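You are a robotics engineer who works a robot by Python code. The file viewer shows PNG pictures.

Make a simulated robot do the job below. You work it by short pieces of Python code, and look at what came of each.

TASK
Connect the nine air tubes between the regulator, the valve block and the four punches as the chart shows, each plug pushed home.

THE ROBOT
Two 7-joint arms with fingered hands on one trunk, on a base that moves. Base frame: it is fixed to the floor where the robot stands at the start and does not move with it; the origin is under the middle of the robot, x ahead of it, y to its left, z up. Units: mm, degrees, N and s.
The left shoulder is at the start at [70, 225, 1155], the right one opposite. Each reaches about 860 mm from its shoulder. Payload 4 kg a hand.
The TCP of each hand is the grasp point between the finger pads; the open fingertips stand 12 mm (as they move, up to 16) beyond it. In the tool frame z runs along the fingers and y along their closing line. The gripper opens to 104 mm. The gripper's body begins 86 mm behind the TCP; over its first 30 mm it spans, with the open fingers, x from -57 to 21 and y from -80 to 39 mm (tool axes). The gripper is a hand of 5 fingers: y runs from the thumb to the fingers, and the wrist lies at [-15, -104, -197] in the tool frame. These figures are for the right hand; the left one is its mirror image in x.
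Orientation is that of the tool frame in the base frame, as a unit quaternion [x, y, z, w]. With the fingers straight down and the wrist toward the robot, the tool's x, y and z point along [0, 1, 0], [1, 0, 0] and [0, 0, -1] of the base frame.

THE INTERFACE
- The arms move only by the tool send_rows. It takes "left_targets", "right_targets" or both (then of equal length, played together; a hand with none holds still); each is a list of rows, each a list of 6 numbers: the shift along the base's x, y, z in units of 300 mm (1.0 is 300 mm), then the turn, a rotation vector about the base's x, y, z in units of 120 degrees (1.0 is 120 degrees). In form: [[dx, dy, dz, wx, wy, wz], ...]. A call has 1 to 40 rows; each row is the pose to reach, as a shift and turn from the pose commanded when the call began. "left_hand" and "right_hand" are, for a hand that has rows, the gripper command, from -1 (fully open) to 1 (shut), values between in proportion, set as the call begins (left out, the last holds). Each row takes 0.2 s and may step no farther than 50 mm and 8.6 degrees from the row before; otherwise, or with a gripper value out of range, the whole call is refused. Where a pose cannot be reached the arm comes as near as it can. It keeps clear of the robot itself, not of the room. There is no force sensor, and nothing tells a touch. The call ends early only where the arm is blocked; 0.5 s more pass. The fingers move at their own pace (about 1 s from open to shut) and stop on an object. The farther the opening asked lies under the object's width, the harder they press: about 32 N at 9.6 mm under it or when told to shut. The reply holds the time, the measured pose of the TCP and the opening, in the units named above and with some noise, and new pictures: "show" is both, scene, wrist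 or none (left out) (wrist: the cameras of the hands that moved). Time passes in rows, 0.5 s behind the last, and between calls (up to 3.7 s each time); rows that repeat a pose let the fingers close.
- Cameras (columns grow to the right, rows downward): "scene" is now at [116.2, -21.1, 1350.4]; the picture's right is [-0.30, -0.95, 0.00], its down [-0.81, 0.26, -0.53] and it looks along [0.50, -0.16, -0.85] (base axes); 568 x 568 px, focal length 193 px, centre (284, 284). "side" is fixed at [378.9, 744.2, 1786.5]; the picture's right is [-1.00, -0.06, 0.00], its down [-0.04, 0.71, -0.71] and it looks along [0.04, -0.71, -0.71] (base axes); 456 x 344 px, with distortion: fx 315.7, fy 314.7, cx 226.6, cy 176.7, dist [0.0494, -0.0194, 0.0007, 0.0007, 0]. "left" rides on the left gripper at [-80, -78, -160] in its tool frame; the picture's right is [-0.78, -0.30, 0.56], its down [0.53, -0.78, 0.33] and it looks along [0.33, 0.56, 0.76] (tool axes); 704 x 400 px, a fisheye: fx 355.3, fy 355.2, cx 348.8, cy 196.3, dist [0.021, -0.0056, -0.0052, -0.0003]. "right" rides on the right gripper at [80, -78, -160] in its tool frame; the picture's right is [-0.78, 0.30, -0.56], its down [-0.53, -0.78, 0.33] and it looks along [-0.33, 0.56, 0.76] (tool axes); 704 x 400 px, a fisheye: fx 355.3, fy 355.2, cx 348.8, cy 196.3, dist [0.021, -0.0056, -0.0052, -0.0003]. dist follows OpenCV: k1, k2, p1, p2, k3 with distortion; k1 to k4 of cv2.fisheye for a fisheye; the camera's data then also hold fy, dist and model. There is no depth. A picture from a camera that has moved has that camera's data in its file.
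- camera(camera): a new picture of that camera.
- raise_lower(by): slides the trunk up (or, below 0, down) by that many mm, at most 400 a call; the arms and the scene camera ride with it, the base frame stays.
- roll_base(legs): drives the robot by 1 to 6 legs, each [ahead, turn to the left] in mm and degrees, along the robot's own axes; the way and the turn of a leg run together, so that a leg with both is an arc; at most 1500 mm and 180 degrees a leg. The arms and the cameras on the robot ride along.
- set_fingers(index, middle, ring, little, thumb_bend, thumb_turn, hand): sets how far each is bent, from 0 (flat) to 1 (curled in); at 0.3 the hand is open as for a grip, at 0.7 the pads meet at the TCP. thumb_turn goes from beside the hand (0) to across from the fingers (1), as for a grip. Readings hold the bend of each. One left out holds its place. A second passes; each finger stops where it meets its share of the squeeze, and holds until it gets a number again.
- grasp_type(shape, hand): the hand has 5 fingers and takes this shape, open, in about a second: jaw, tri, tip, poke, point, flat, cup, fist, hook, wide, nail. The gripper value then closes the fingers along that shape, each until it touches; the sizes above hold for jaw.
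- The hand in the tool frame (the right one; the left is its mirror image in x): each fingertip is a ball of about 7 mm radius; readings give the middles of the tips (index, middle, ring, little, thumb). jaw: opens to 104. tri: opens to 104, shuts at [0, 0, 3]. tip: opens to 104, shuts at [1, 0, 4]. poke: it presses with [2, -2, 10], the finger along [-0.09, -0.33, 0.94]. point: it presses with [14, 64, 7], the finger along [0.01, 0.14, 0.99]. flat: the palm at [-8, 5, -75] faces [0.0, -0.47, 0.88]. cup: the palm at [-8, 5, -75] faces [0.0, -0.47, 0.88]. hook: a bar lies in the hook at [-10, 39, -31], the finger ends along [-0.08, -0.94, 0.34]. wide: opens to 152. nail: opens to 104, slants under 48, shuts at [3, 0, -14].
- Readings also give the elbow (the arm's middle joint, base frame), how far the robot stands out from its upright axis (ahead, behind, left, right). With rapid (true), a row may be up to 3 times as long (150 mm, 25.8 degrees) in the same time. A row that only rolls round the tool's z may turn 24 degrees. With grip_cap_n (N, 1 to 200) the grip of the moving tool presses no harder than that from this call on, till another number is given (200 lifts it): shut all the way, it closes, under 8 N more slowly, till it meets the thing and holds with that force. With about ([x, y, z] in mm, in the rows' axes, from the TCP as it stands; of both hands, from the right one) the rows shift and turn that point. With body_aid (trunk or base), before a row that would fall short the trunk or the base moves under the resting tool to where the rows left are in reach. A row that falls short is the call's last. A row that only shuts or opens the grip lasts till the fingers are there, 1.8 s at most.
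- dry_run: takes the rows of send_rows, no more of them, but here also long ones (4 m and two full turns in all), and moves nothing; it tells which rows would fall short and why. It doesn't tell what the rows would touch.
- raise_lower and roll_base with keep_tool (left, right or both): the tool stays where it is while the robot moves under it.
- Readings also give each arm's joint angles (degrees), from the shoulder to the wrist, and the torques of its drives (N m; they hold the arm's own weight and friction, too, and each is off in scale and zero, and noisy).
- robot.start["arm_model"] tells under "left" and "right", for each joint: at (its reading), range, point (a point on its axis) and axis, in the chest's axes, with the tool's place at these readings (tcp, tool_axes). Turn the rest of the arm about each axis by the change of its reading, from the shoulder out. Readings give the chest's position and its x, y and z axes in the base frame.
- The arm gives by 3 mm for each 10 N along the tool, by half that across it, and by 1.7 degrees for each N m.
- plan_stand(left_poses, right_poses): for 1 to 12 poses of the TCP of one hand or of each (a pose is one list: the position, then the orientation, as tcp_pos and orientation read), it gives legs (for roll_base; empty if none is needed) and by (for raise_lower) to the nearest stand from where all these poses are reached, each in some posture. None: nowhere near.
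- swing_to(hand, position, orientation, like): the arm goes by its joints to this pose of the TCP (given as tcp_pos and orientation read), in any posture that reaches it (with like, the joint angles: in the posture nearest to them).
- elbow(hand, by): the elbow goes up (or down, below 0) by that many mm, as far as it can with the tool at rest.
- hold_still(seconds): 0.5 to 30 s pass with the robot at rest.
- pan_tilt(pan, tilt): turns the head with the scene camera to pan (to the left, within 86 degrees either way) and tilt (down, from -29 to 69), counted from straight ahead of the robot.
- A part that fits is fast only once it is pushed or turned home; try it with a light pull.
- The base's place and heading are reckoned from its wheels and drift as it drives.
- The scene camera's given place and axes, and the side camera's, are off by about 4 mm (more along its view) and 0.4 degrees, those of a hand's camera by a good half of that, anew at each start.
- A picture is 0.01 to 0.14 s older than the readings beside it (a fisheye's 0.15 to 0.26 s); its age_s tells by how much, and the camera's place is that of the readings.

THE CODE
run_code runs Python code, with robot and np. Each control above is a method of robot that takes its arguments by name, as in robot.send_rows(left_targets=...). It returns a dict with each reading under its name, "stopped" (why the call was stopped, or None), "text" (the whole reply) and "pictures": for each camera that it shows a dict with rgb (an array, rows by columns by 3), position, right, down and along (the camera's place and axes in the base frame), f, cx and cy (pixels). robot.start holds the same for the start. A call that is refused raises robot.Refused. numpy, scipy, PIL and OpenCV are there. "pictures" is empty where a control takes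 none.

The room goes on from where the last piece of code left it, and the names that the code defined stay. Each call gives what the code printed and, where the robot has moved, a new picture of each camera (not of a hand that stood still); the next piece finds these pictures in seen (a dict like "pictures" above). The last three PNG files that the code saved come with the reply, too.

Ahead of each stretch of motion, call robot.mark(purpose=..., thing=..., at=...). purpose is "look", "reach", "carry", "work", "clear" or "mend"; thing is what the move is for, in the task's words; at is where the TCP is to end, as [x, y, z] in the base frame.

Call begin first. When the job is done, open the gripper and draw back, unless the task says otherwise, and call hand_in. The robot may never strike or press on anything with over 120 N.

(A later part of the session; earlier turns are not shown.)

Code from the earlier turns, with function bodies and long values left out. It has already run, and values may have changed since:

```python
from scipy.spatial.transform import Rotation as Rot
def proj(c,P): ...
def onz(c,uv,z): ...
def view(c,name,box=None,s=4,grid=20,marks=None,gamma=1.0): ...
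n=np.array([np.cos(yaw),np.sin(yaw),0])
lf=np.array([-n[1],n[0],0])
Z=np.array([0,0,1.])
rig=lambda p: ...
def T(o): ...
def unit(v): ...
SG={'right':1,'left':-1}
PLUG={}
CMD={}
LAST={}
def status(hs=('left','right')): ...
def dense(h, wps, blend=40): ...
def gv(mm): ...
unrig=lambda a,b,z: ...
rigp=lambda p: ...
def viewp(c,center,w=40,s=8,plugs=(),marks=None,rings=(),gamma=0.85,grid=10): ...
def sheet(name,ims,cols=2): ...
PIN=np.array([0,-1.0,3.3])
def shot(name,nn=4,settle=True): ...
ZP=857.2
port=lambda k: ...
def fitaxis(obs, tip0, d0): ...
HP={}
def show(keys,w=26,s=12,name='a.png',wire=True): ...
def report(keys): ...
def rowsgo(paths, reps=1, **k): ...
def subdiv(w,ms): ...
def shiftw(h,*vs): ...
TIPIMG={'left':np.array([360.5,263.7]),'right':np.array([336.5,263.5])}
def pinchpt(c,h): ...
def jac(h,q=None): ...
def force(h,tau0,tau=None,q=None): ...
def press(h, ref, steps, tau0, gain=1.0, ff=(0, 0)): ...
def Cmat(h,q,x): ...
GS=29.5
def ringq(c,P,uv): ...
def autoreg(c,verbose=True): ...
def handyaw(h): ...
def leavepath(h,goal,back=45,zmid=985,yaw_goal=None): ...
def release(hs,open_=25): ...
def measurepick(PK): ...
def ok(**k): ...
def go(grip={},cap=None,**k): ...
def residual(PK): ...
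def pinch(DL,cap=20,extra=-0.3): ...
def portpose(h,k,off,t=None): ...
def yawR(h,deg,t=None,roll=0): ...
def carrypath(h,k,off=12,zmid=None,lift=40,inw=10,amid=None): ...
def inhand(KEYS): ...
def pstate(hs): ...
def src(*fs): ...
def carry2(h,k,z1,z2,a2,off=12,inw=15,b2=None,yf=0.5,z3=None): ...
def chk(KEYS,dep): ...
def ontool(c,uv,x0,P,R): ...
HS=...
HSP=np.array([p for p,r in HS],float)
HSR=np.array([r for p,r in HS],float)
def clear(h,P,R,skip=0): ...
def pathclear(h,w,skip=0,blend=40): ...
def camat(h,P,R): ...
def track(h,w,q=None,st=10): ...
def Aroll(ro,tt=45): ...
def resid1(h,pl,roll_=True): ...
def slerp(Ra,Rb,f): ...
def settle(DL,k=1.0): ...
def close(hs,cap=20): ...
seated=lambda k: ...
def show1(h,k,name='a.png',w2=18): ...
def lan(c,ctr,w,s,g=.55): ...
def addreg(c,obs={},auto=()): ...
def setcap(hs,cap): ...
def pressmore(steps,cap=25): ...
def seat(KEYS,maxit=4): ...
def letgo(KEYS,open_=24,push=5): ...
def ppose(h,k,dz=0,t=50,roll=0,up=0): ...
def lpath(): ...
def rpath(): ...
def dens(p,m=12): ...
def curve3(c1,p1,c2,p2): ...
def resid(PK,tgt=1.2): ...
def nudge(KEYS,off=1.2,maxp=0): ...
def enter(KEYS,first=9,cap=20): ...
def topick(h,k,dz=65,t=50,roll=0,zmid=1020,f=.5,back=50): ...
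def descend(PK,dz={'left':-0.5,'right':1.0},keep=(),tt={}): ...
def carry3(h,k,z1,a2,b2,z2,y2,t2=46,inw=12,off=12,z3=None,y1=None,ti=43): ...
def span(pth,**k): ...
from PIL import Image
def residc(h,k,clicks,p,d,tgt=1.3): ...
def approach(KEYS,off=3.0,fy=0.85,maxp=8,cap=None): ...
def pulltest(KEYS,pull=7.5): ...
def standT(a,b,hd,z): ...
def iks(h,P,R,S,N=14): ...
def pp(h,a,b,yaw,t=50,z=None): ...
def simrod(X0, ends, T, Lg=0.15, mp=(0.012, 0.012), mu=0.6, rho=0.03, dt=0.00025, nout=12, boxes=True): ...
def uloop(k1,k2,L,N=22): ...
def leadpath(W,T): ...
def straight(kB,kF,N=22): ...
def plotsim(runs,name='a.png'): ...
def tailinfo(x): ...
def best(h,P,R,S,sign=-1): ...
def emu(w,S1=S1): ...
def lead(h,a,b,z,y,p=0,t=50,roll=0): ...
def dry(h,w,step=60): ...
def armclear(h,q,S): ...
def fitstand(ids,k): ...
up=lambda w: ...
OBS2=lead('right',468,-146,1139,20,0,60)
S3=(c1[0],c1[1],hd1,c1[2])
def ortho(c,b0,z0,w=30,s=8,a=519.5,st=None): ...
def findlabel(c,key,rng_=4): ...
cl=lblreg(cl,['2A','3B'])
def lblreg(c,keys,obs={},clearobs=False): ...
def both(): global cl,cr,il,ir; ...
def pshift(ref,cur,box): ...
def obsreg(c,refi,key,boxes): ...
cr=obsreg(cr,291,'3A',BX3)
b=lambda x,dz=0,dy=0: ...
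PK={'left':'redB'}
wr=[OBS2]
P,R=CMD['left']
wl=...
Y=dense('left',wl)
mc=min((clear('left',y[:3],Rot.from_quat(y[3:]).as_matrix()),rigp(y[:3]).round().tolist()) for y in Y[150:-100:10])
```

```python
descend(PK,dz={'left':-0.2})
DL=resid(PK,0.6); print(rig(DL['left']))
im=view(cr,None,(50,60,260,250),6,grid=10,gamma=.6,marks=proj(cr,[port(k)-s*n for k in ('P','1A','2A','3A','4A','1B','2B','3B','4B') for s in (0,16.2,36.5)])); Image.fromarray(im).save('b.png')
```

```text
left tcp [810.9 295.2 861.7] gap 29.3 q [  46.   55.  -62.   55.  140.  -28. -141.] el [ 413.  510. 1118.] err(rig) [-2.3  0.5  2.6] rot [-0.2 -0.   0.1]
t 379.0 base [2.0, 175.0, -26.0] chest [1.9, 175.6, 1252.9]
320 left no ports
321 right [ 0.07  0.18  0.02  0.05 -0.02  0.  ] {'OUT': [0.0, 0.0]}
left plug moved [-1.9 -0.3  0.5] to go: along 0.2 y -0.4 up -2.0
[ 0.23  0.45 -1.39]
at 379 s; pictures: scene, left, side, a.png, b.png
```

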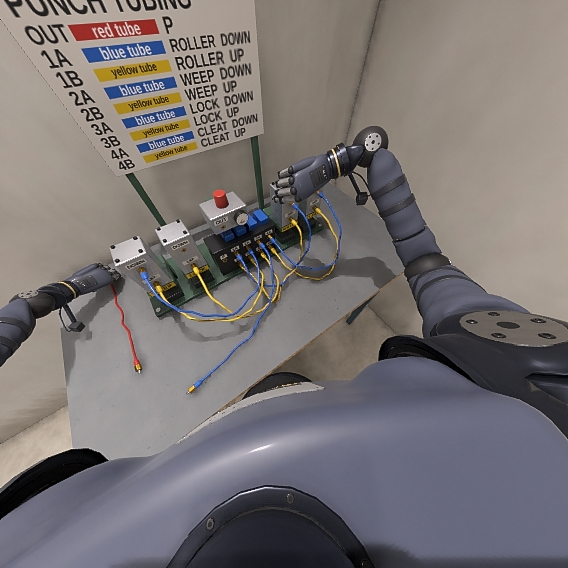

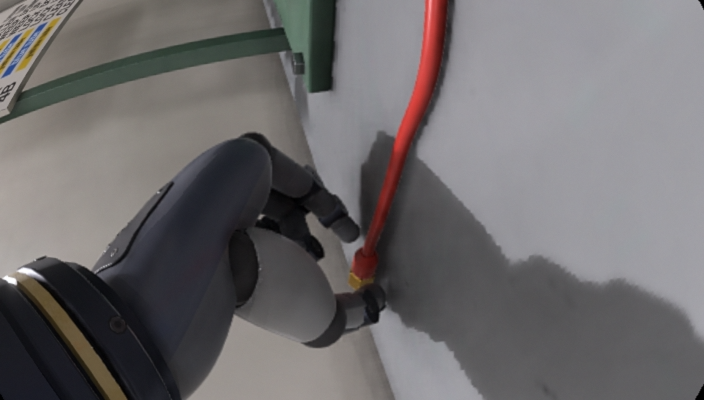

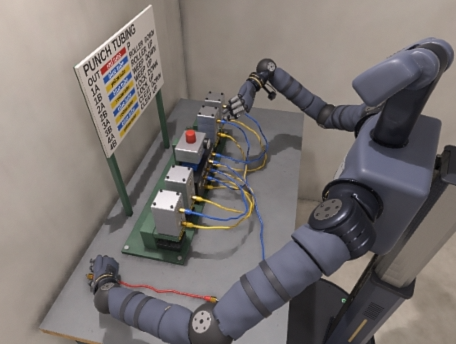

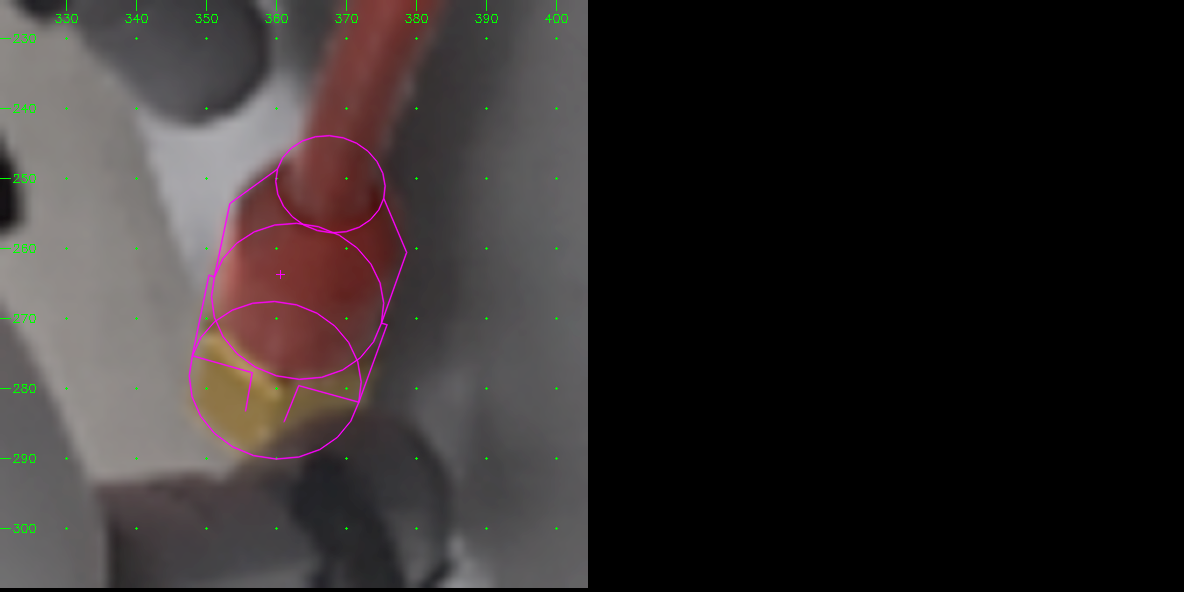

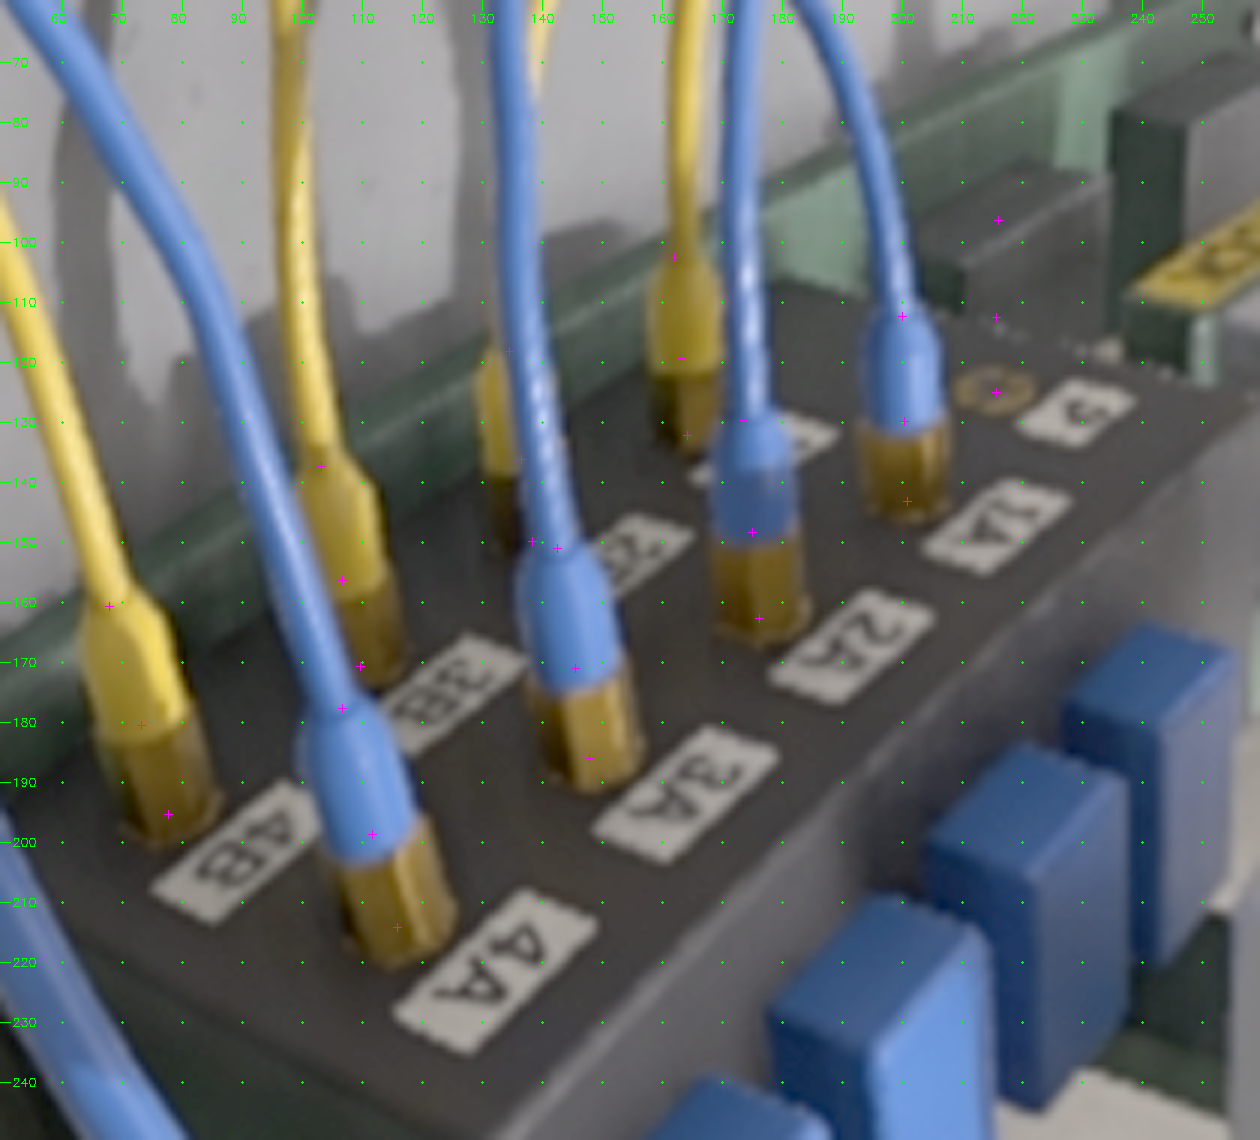

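```python
h='left'; P,R=CMD[h]; P=P+DL[h]-0.2*Z
rowsgo({h:[(P,R)]*3},grip_cap_n=16,left_hand=gv(5))
cl=shot('left'); cs=shot('scene'); print(LAST['left_fingertips'][::4]); sheet('b.png',[viewp(cl,TIPIMG[h],36,8,marks=[TIPIMG[h]],gamma=.7),view(cs,None,(170,365,225,405),10,grid=10)])
print([rigp(onz(cs,uv,ZP)[0]).round() for uv in ((188,394),(203,380),(230,357),(250,335))])
R2_=[(762,413,857,0,0),(725,410,940,-3,10),(580,395,1070,-22,28),(430,300,1110,-50,28),(360,150,1055,-50,15),(385,55,990,-20,3),(435,44,958,-3,0),(476,44,941,0,0)]
R3_=[(762,413,857,0,0),(725,410,940,-3,10),(580,395,1070,-22,28),(420,300,1100,-50,28),(330,140,1040,-55,15),(350,30,985,-28,3),(430,42,960,-5,0),(476,44,941,0,0)]
runs=[]
for W in (R2_,R3_):
    for mp in (.004,.01):
        X0=straight('redB','redF',N=16); o,M=simrod(X0,leadpath(W,6),6.4,Lg=.135,mp=(mp,mp),nout=14); runs.append(o); print(tailinfo(o[-1]),np.linalg.norm(M[:,:2],axis=1).round())
plotsim(runs)
```

```text
left tcp [811.4 294.7 860.3] gap 13.9 q [  46.   54.  -61.   55.  140.  -28. -141.] el [ 413.  513. 1117.] err(rig) [-2.  -0.4  2.8] rot [-0.1 -0.   0.3]
t 380.0 base [2.0, 175.0, -26.0] chest [1.6, 175.6, 1252.9]
[[0.0, 11.8, 2.9], [-0.3, -12.4, 1.5]]
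[array([236., 316., 857.]), array([244., 270., 857.]), array([255., 181., 857.]), array([278., 101., 857.])]
([250.0, 317.0, 857.0], 109, 0) [6. 7. 8. 8. 8. 7. 6. 5. 3. 9. 8. 8. 7. 7.]
([328.0, 354.0, 857.0], 91, 0) [6. 7. 8. 8. 6. 6. 4. 4. 7. 7. 9. 9. 8. 7.]
([254.0, 319.0, 857.0], 107, 0) [7. 7. 8. 8. 7. 7. 5. 4. 2. 9. 8. 8. 7. 7.]
([323.0, 352.0, 857.0], 92, 0) [6. 7. 8. 7. 6. 5. 4. 2. 5. 8. 9. 9. 8. 7.]
at 380 s; pictures: scene, left, side, b.png, a.png
```

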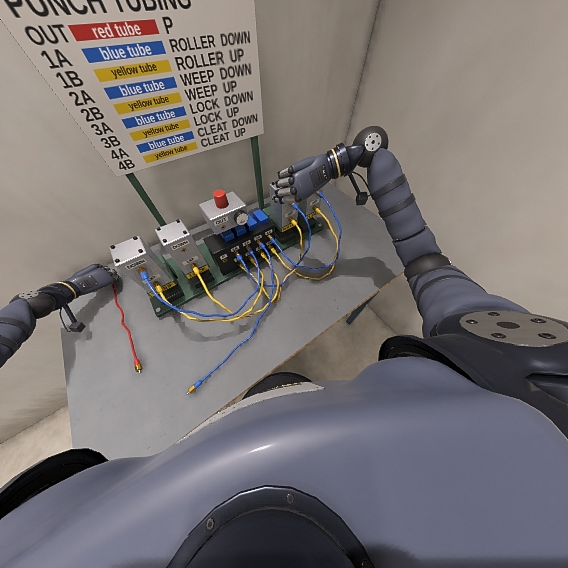

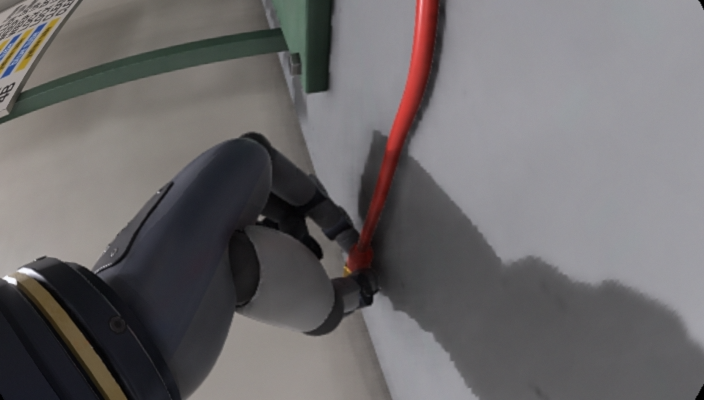

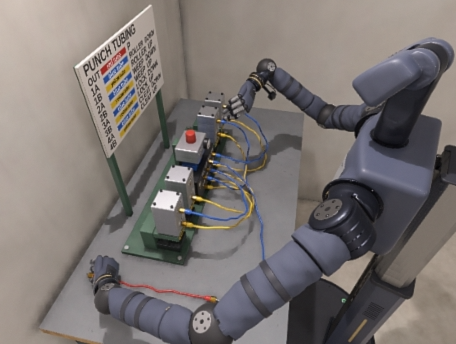

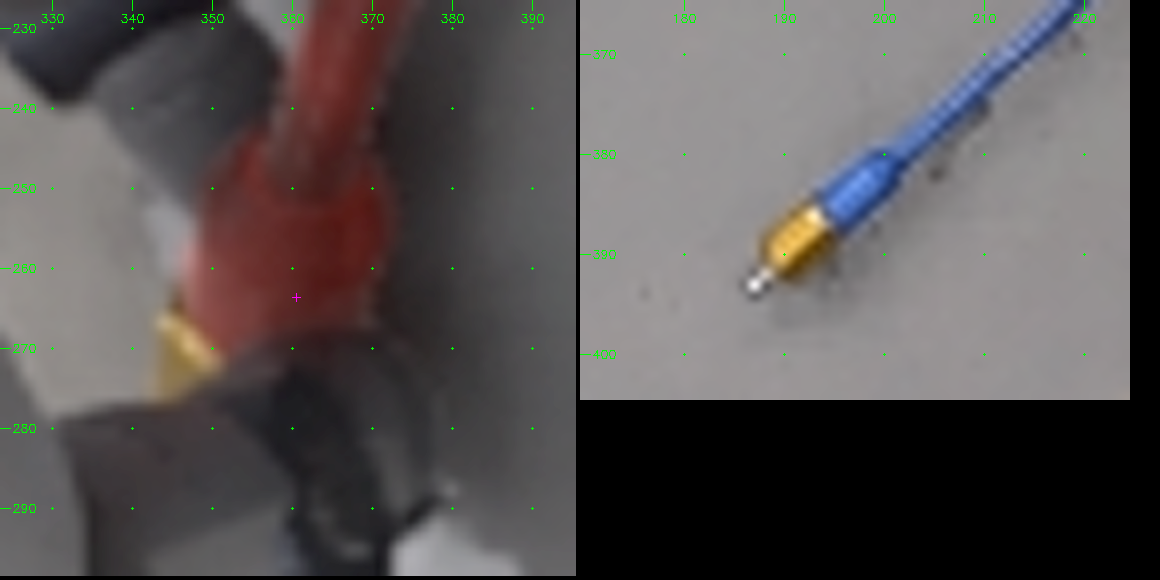

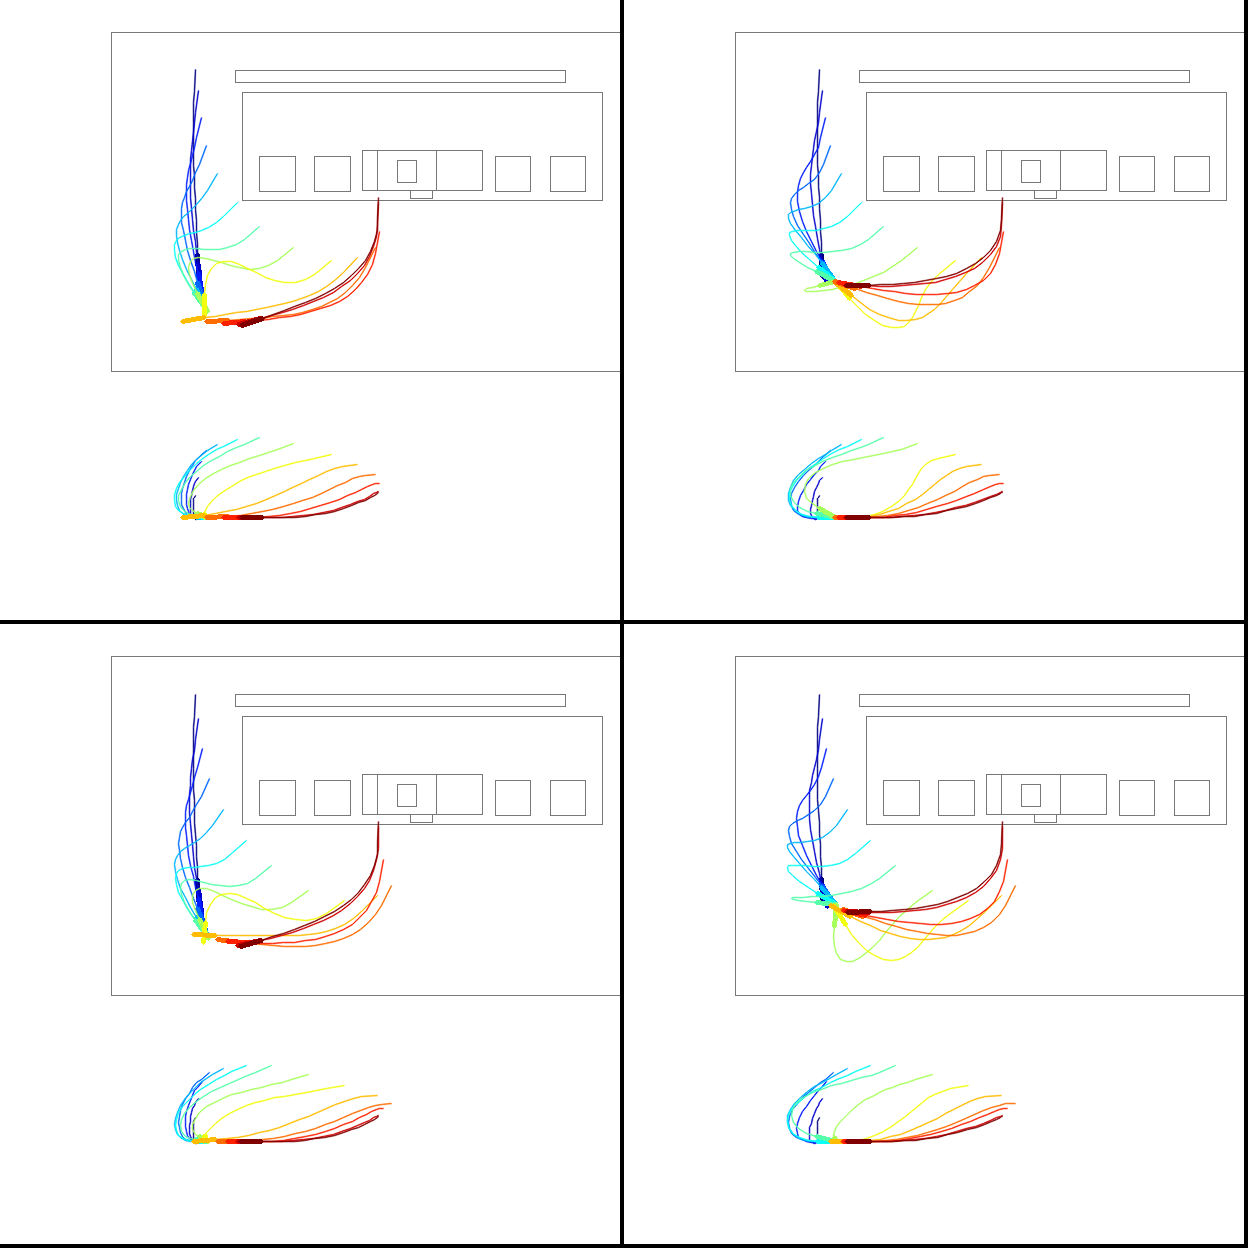

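```python
R4=[(762,413,857,0,0),(735,410,950,-2,14),(615,400,1105,-12,36),(480,310,1175,-45,42),(410,160,1110,-58,28),(405,62,1005,-28,8),(440,45,960,-4,0),(476,44,941,0,0)]
R5=[(762,413,857,0,0),(740,410,960,-2,16),(620,400,1130,-12,42),(485,305,1200,-48,48),(420,160,1125,-62,32),(410,62,1010,-30,10),(440,45,960,-4,0),(476,44,941,0,0)]
runs=[]
for W in (R4,R5):
    for mp,mu in ((.003,.6),(.006,.6)):
        X0=straight('redB','redF',N=16); o,M=simrod(X0,leadpath(W,6),6.4,Lg=.135,mp=(mp,mp),mu=mu,nout=14); runs.append(o); print(tailinfo(o[-1]),np.linalg.norm(M[:,:2],axis=1).round())
plotsim(runs)
KEYS={'left':'P'}
def rpose(k,off,t,roll): 
    R=yawR('left',0,t,roll); return port(k)-(off+GS)*n-(3.5 if off>0 else 0)*Z-R@PIN,R
for ro in (-14,14): R=yawR('left',0,40,ro); print(ro,rig(R[:,1]).round(2))
```

```text
([300.0, 339.0, 857.0], 97, 0) [6. 7. 8. 9. 7. 7. 6. 6. 6. 7. 7. 9. 8. 7.]
([333.0, 347.0, 857.0], 88, 0) [6. 7. 8. 9. 8. 7. 6. 6. 9. 8. 8. 9. 7. 7.]
([324.0, 346.0, 857.0], 91, 0) [6. 6. 7. 8. 7. 6. 5. 7. 7. 8. 7. 9. 8. 7.]
([341.0, 348.0, 857.0], 86, 0) [6. 6. 7. 8. 7. 6. 6. 8. 7. 8. 7. 9. 7. 7.]
-14 [-0.   -0.97  0.24]
14 [-0.   -0.97 -0.24]
at 380 s; pictures: a.png
```

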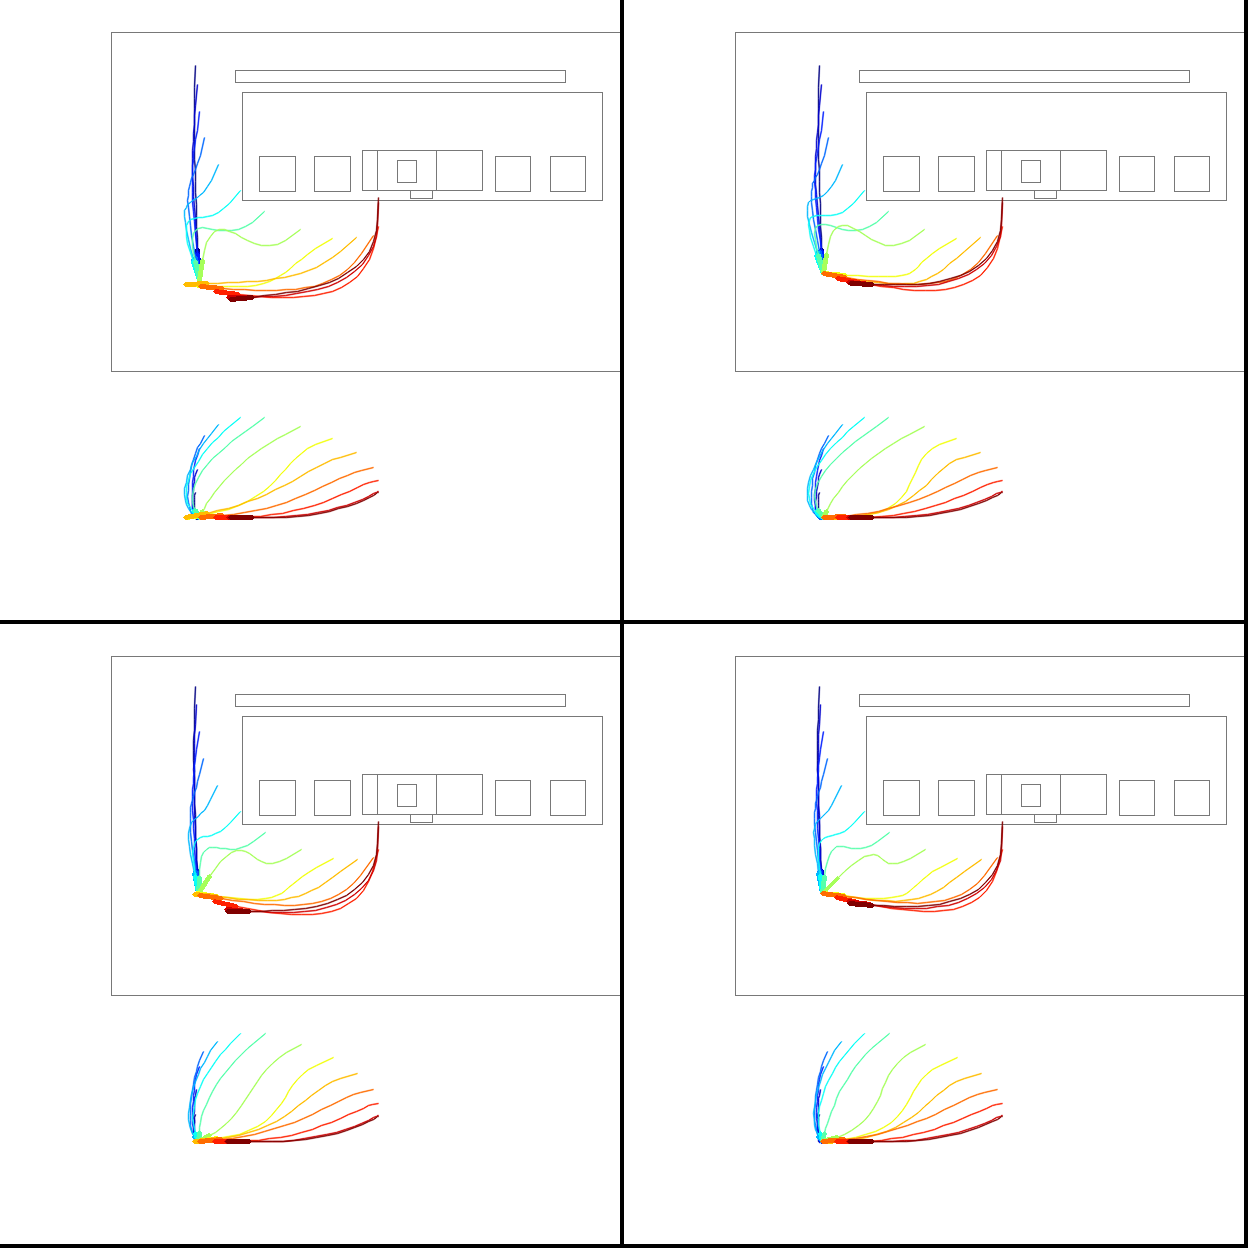

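```python
carR=[lead('left',735,410,950,-2,14),lead('left',615,402,1105,-12,36),lead('left',472,312,1168,-45,42),lead('left',385,160,1090,-56,25),lead('left',388,57,1003,-28,4,48,-4),lead('left',436,45,960,-4,0,41,-10),rpose('P',12,40,-11)]
print(ok(nrows=40,left=carR+[rpose('P',-25,34,-11)]),pathclear('left',carR[:-1],skip=3),len(dense('left',carR)))
Y=dense('left',carR); print(min((clear('left',y[:3],Rot.from_quat(y[3:]).as_matrix()),rigp(y[:3]).round().tolist()) for y in Y[150:-60:10]))
for t_ in track('left',carR,st=100): print(t_.round(),armclear('left',t_[:7],S3))
def near1A(P,R):
    X=P+(HSP*[SG['left'],1,1])@R.T; X=np.array([rigp(x) for x in X]); L=np.array([[517-s,-1,950.7-max(0,s-36)*.12] for s in range(0,110,2)]); r=np.where(np.arange(0,110,2)<30,7,np.where(np.arange(0,110,2)<38,5,3))
    D=np.linalg.norm(X[:,None]-L,axis=2)-r-HSR[:,None]; return [(HS[j][0],round(D[j].min(),1)) for j in (1,2,3,4)]
for ro in (0,-11,-16): print(ro,near1A(*rpose('P',-8.5,36,ro)))
```

```text
(True, 'every row is in reach') ((13.6, 'table', (0, -32, -25)), 0.0) 1051
((55.0, 'WEEP', (3, 47, -30)), [552.0, 365.0, 1131.0])
[  40.   51.  -47.   53.  125.  -33. -136.    0.   36.] ((70, 'table', 3), (-1.8, 'table', (0, -20, 3)), array([ 328.,  558., 1094.]))
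[  22.   61.  -28.   79.  120.  -24. -135.    0.   37.] ((135, 'table', 3), (76.3, 'table', (80, -78, -160)), array([ 271.,  615., 1103.]))
[  -4.   60.    3.   98.  117.  -26. -139.    0.   33.] ((165, 'WEEP', 3), (75.4, 'WEEP', (6, 45, -62)), array([ 206.,  639., 1090.]))
[ -14.   49.   26.  111.  113.  -40. -141.    0.   31.] ((140, 'table', 1), (66.0, 'WEEP', (3, 47, -30)), array([ 155.,  620., 1044.]))
[ -10.   38.   34.  118.  116.  -63. -142.    0.   26.] ((94, 'table', 1), (56.9, 'WEEP', (3, 32, -12)), array([ 149.,  579., 1002.]))
[  -5.   33.   33.  125.  118.  -75. -137.    0.   19.] ((74, 'table', 1), (69.8, 'WEEP', (0, -20, 3)), array([158., 551., 982.]))
[  -5.   32.   19.  134.  107.  -73. -128.    0.   10.] ((68, 'table', 1), (81.2, 'WEEP', (0, -20, 3)), array([158., 541., 976.]))
[  -2.   33.   -0.  139.   88.  -65. -113.    0.    5.] ((67, 'table', 1), (108.7, 'LOCK', (0, -20, 3)), array([174., 534., 975.]))
[  4.  26. -19. 140.  55. -63. -84.   0.   4.] ((48, 'table', 1), (110.7, 'LOCK', (0, -20, 3)), array([189., 490., 956.]))
[  6.  15. -28. 134.  31. -68. -66.   0.  10.] ((28, 'table', 1), (103.1, 'valve', (0, -20, 3)), array([182., 427., 936.]))
[  6.   8. -29. 127.  17. -66. -52.   0.  17.] ((21, 'table', 1), (72.5, 'valve', (0, -20, 3)), array([170., 390., 929.]))
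0 [((0, 20, 3), 10.4), ((3, 32, -12), -3.6), ((3, 47, -30), 2.4), ((6, 45, -62), 27.0)]
-11 [((0, 20, 3), 9.7), ((3, 32, -12), 0.5), ((3, 47, -30), 10.4), ((6, 45, -62), 35.5)]
-16 [((0, 20, 3), 9.8), ((3, 32, -12), 3.1), ((3, 47, -30), 14.3), ((6, 45, -62), 39.4)]
at 380 s; pictures: scene, side
```

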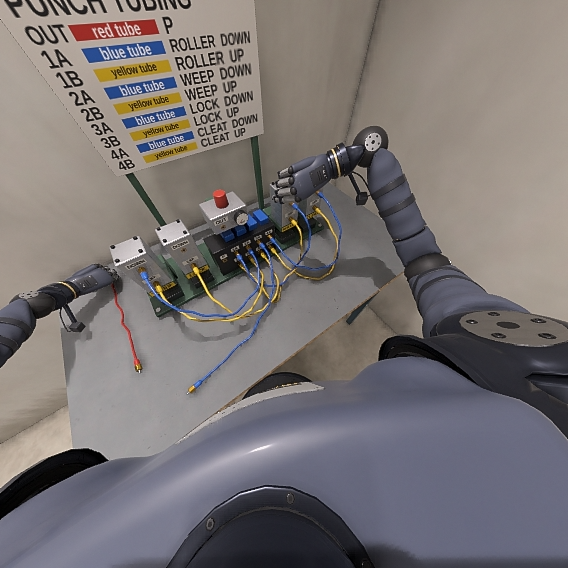

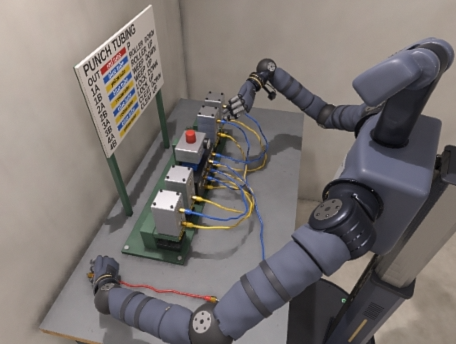

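```python
robot.mark(purpose='carry',thing='red tube to P',at=carR[-1][0].round().tolist())
go(step=27,left=carR[:4])
print(LAST['left_fingertips'][::4]); cl=shot('left'); cs=shot('scene'); sheet('a.png',[viewp(cl,TIPIMG[h],44,8,marks=[TIPIMG[h]],gamma=.7),view(cs,None,(100,290,240,430),5,grid=10)])
print(armclear('left',LAST['left_joint angles'],S3))
```

```text
left tcp [ 397.9  100.1 1092.3] gap 9.6 q [  -2.   57.   -7.  138.  109.  -43. -128.] el [ 293.  589. 1072.] err(rig) [-4.9 -3.4  1.4] rot [-0.1  0.2  0.2]
t 385.9 base [2.0, 175.0, -26.0] chest [1.9, 175.6, 1252.8]
[[-1.9, 12.8, 4.7], [1.1, -11.4, 1.7]]
((125, 'WEEP', 3), (114.1, 'LOCK', (0, -20, 3)), array([ 206.,  627., 1072.]))
at 386 s; pictures: scene, left, side, a.png
```

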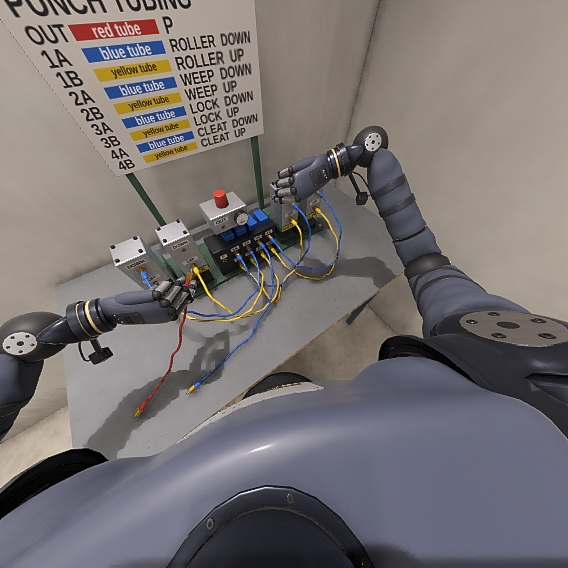

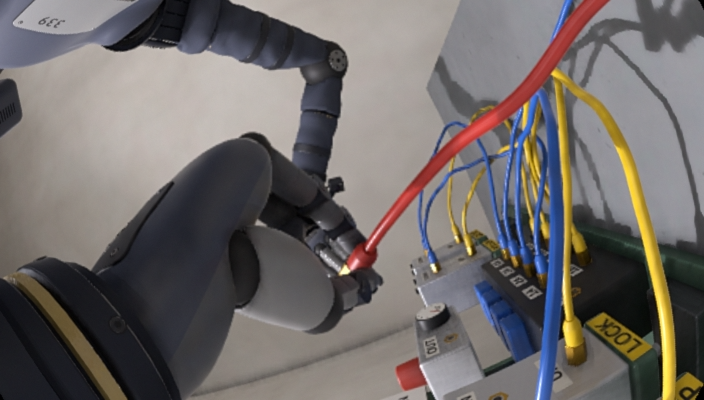

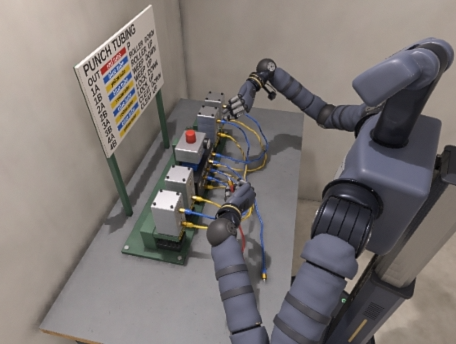

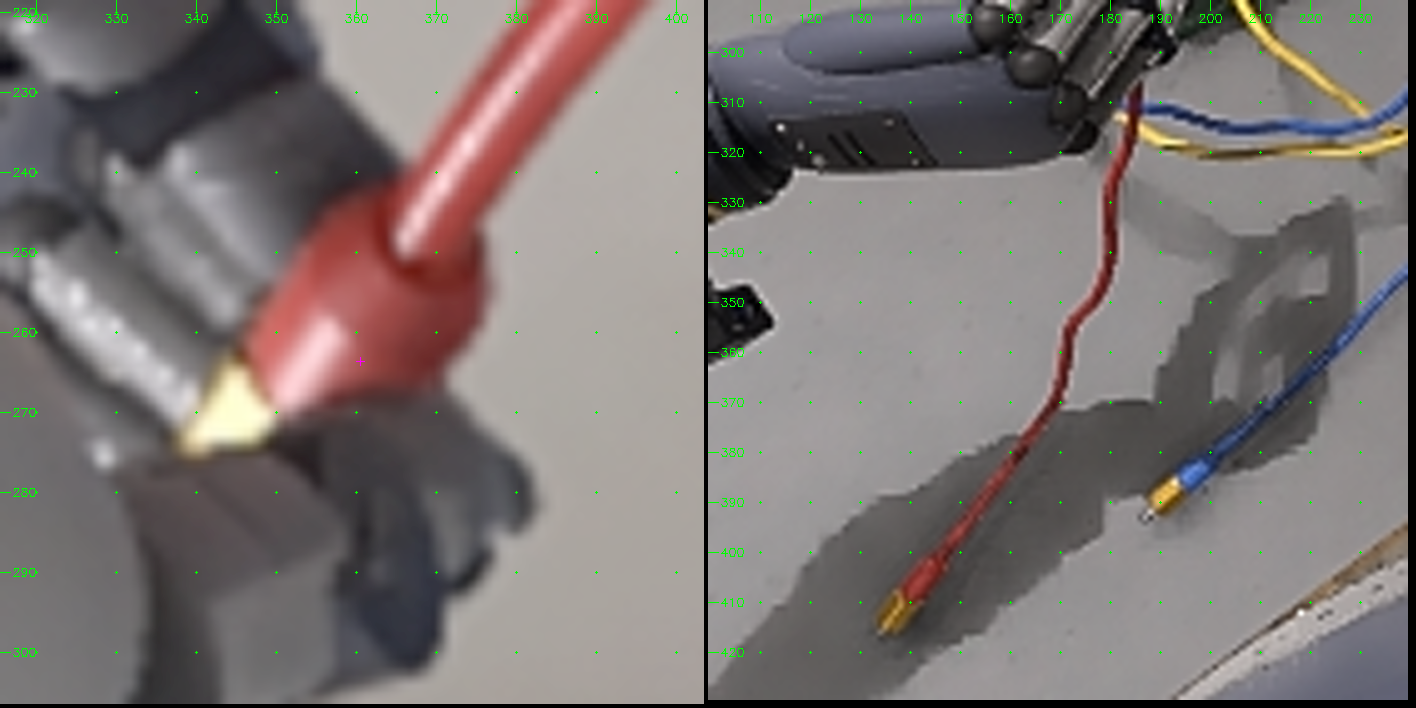

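```python
print([rigp(onz(cs,uv,ZP)[0]).round() for uv in ((133.5,417),(146,401))])
w=[lead('left',392,60,1005,-28,4,48,-4),lead('left',436,45,960,-4,0,41,-12),rpose('P',12,39,-14)]
print(ok(step=22,left=w+[rpose('P',-25,33,-14)]))
go(step=22,left=w)
LBL={'left':['1A','1B'],'right':['P','1A','2A']}
inhand(KEYS); print(LAST['left_fingertips'][::4]); print(armclear('left',LAST['left_joint angles'],S3))
```

```text
[array([267., 446., 857.]), array([284., 411., 857.])]
(True, 'every row is in reach')
left tcp [470.5 -30.5 942.1] gap 11.9 q [ 10.  13. -30. 119.  18. -57. -43.] el [255. 374. 935.] err(rig) [-5.5 -3.2  1.6] rot [-0.1  0.3  0.2]
t 390.6 base [2.0, 175.0, -26.0] chest [1.6, 175.3, 1253.4]
326 left no ports
  1A [-3.4 -0.1] 0.18;  1B [ 1.2 -1.4] 0.25;  P [ 1.7 -1.1] 0.28;  1A [ 0.8 -0.7] 0.42;  2A [ 0.6 -0.4] 0.51;327 right [ 0.03  0.22  0.1   0.06 -0.03  0.1 ] {'OUT': [-0.0, -0.2], '1A_l': [0.1, 0.2], '2A_l': [-0.1, 0.0]}
left P tip-port [-15.5  -3.8  -4.2] yaw -0.7 pitch -2.9 pinch-axis [-33.5  -3.6  -3.3]
[[-0.8, 12.0, 4.0], [0.0, -11.4, 1.9]]
((29, 'table', 1), (40.0, 'valve', (0, 20, 3)), array([196., 407., 937.]))
at 391 s; pictures: scene, left, side, a.png
```

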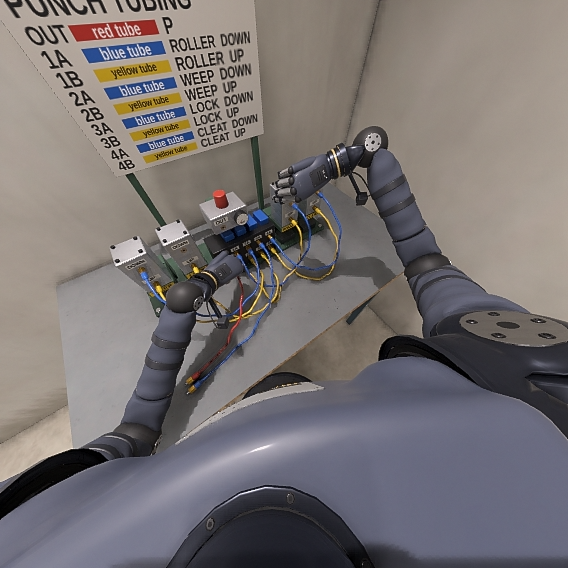

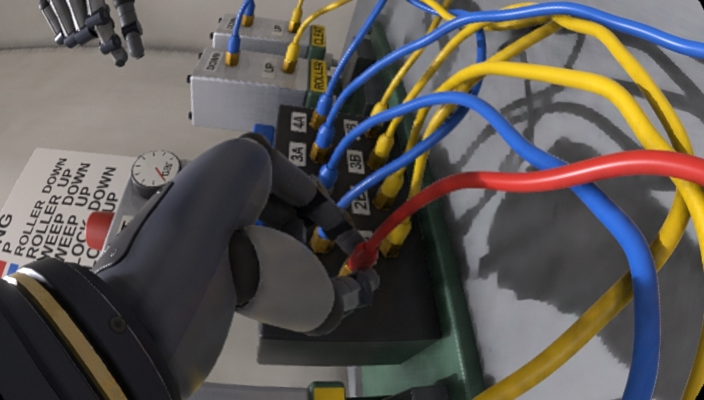

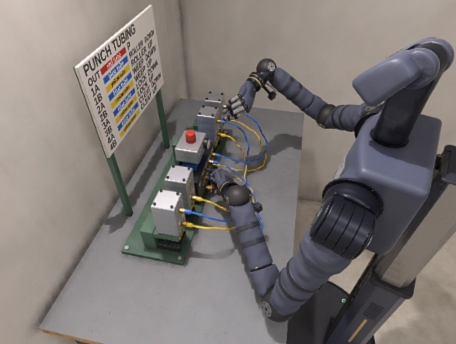

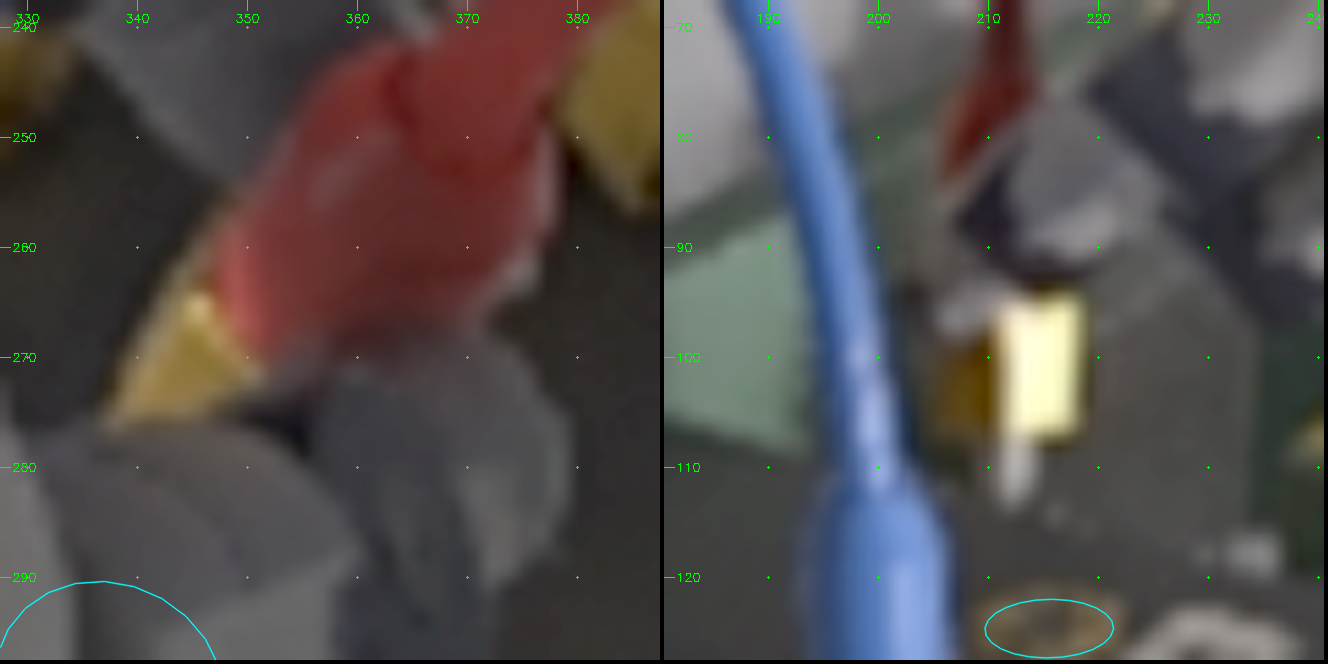

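```python
LBL={'left':['3A','4A','3B'],'right':['2A','3A']}
cl=lblreg(cl,LBL['left']); cr=lblreg(cr,LBL['right'],{'P':(215.6,124.5)},True)
HP['left']=fitaxis([(cl,45,(370,246.5),.7),(cl,24.7,(357,264.5),.7),(cr,0,(212.5,112.8),.6),(cr,8.5,(211.9,105.5),.6),(cr,45,(211.3,74.5),1.2)],*HP['left'])
report(KEYS); show(KEYS)
```

```text
3A [2.2 1.4] 0.73;  4A [3.  1.9] 0.75;  3B [2.1 1.7] 0.76;326 left [ 0.53 -0.53 -0.04 -0.14 -0.17 -0.12] {'3A_l': [-0.1, -0.0], '4A_l': [0.3, -0.1], '3B_l': [-0.1, 0.1]}
  2A [ 0. -0.] 0.52;  3A [0.3 0.1] 0.63;327 right [ 0.05  0.38 -0.06  0.08 -0.02  0.04] {'P': [-0.0, 0.0], '2A_l': [0.1, -0.1], '3A_l': [-0.1, 0.1]}
res [ 0.1  0.1 -0.2 -0.1 -0.3 -0.5  0.2  0.2 -0.3  0.3]
left P tip-port [-17.7  -5.7  -1. ] yaw -0.5 pitch 3.9 pinch-axis [-35.6  -5.6  -2.2]
at 391 s; pictures: a.png
```

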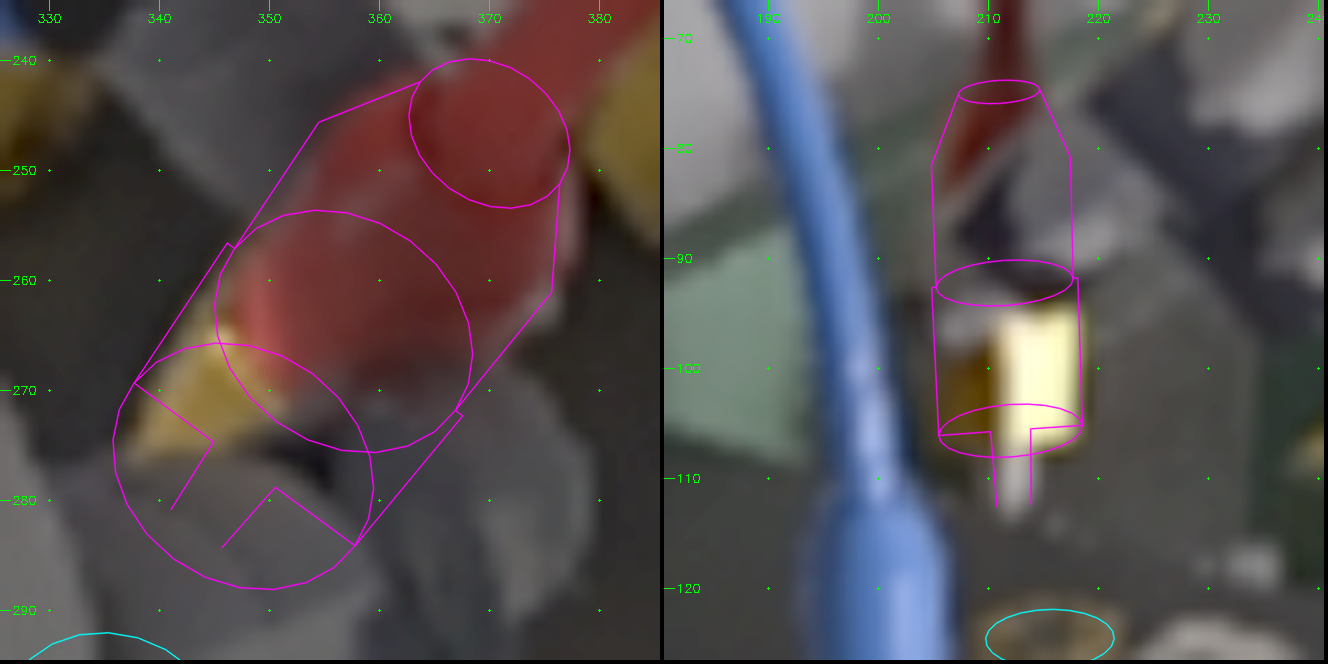

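```python
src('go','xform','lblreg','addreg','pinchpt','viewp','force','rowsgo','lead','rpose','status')
both(); show(KEYS); report(KEYS); status()
```

```text
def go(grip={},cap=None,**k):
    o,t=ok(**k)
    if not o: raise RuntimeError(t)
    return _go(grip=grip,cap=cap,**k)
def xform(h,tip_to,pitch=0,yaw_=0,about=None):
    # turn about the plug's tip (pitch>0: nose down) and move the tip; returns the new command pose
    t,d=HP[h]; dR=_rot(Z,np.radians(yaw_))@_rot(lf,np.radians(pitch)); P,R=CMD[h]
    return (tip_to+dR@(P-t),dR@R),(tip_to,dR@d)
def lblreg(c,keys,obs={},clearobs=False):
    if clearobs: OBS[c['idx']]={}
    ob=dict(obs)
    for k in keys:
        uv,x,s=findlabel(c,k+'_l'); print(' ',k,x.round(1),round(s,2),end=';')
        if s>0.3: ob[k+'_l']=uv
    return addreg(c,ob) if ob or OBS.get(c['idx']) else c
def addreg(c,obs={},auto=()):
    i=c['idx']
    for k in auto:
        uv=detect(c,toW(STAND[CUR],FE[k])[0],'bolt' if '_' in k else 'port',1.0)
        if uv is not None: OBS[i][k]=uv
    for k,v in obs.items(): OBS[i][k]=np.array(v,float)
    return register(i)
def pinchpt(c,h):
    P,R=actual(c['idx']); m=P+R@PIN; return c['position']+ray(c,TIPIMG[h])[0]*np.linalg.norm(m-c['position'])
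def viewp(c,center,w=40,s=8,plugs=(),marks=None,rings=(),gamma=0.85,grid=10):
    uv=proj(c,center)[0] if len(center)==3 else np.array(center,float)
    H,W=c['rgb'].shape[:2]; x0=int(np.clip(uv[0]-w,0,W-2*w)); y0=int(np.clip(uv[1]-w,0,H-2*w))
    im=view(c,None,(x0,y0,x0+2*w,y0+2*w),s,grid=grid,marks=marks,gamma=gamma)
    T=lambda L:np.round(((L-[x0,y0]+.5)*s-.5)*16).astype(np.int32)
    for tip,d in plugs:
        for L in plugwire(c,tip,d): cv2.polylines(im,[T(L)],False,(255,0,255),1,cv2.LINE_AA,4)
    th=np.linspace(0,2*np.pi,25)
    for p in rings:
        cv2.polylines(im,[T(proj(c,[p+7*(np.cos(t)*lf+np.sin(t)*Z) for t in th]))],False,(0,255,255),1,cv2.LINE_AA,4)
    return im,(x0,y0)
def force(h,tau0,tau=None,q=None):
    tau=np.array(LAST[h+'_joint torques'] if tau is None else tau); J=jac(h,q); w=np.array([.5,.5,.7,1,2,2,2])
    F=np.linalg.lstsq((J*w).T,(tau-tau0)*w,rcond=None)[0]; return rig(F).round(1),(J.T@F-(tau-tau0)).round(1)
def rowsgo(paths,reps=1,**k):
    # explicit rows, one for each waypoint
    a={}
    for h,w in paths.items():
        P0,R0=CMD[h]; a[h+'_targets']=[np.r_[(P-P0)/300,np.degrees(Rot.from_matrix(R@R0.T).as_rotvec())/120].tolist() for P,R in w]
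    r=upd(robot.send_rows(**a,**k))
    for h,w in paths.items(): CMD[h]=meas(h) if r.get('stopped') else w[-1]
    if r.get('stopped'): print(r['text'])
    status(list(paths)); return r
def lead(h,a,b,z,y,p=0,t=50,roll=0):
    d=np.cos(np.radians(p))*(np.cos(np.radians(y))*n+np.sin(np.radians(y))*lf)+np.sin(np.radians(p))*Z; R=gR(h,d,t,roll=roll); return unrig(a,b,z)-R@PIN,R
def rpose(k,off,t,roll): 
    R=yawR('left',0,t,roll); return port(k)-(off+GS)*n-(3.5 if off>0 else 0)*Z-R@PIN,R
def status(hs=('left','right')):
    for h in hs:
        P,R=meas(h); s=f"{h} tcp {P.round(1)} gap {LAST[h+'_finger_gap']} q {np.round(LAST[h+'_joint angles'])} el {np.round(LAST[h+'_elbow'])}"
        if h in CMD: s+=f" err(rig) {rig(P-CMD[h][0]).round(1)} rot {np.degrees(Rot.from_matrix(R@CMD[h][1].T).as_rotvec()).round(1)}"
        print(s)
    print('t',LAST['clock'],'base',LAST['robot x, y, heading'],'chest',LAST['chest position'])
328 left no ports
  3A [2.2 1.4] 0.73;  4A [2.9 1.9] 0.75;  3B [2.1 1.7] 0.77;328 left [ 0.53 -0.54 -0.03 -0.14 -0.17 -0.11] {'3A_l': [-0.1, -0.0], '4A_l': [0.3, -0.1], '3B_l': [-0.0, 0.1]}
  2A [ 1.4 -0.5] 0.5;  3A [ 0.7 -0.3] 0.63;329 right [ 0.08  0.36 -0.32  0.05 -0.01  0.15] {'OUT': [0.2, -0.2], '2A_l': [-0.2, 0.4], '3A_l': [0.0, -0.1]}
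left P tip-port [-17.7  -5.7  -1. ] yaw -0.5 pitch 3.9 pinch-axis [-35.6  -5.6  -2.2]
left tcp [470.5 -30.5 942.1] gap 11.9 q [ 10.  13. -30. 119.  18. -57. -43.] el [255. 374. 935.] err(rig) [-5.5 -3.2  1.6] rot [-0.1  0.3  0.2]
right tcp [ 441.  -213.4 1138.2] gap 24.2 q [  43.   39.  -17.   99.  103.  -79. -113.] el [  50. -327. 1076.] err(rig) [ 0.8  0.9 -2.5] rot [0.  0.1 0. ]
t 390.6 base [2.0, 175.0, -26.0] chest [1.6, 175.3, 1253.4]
at 391 s; pictures: a.png
```

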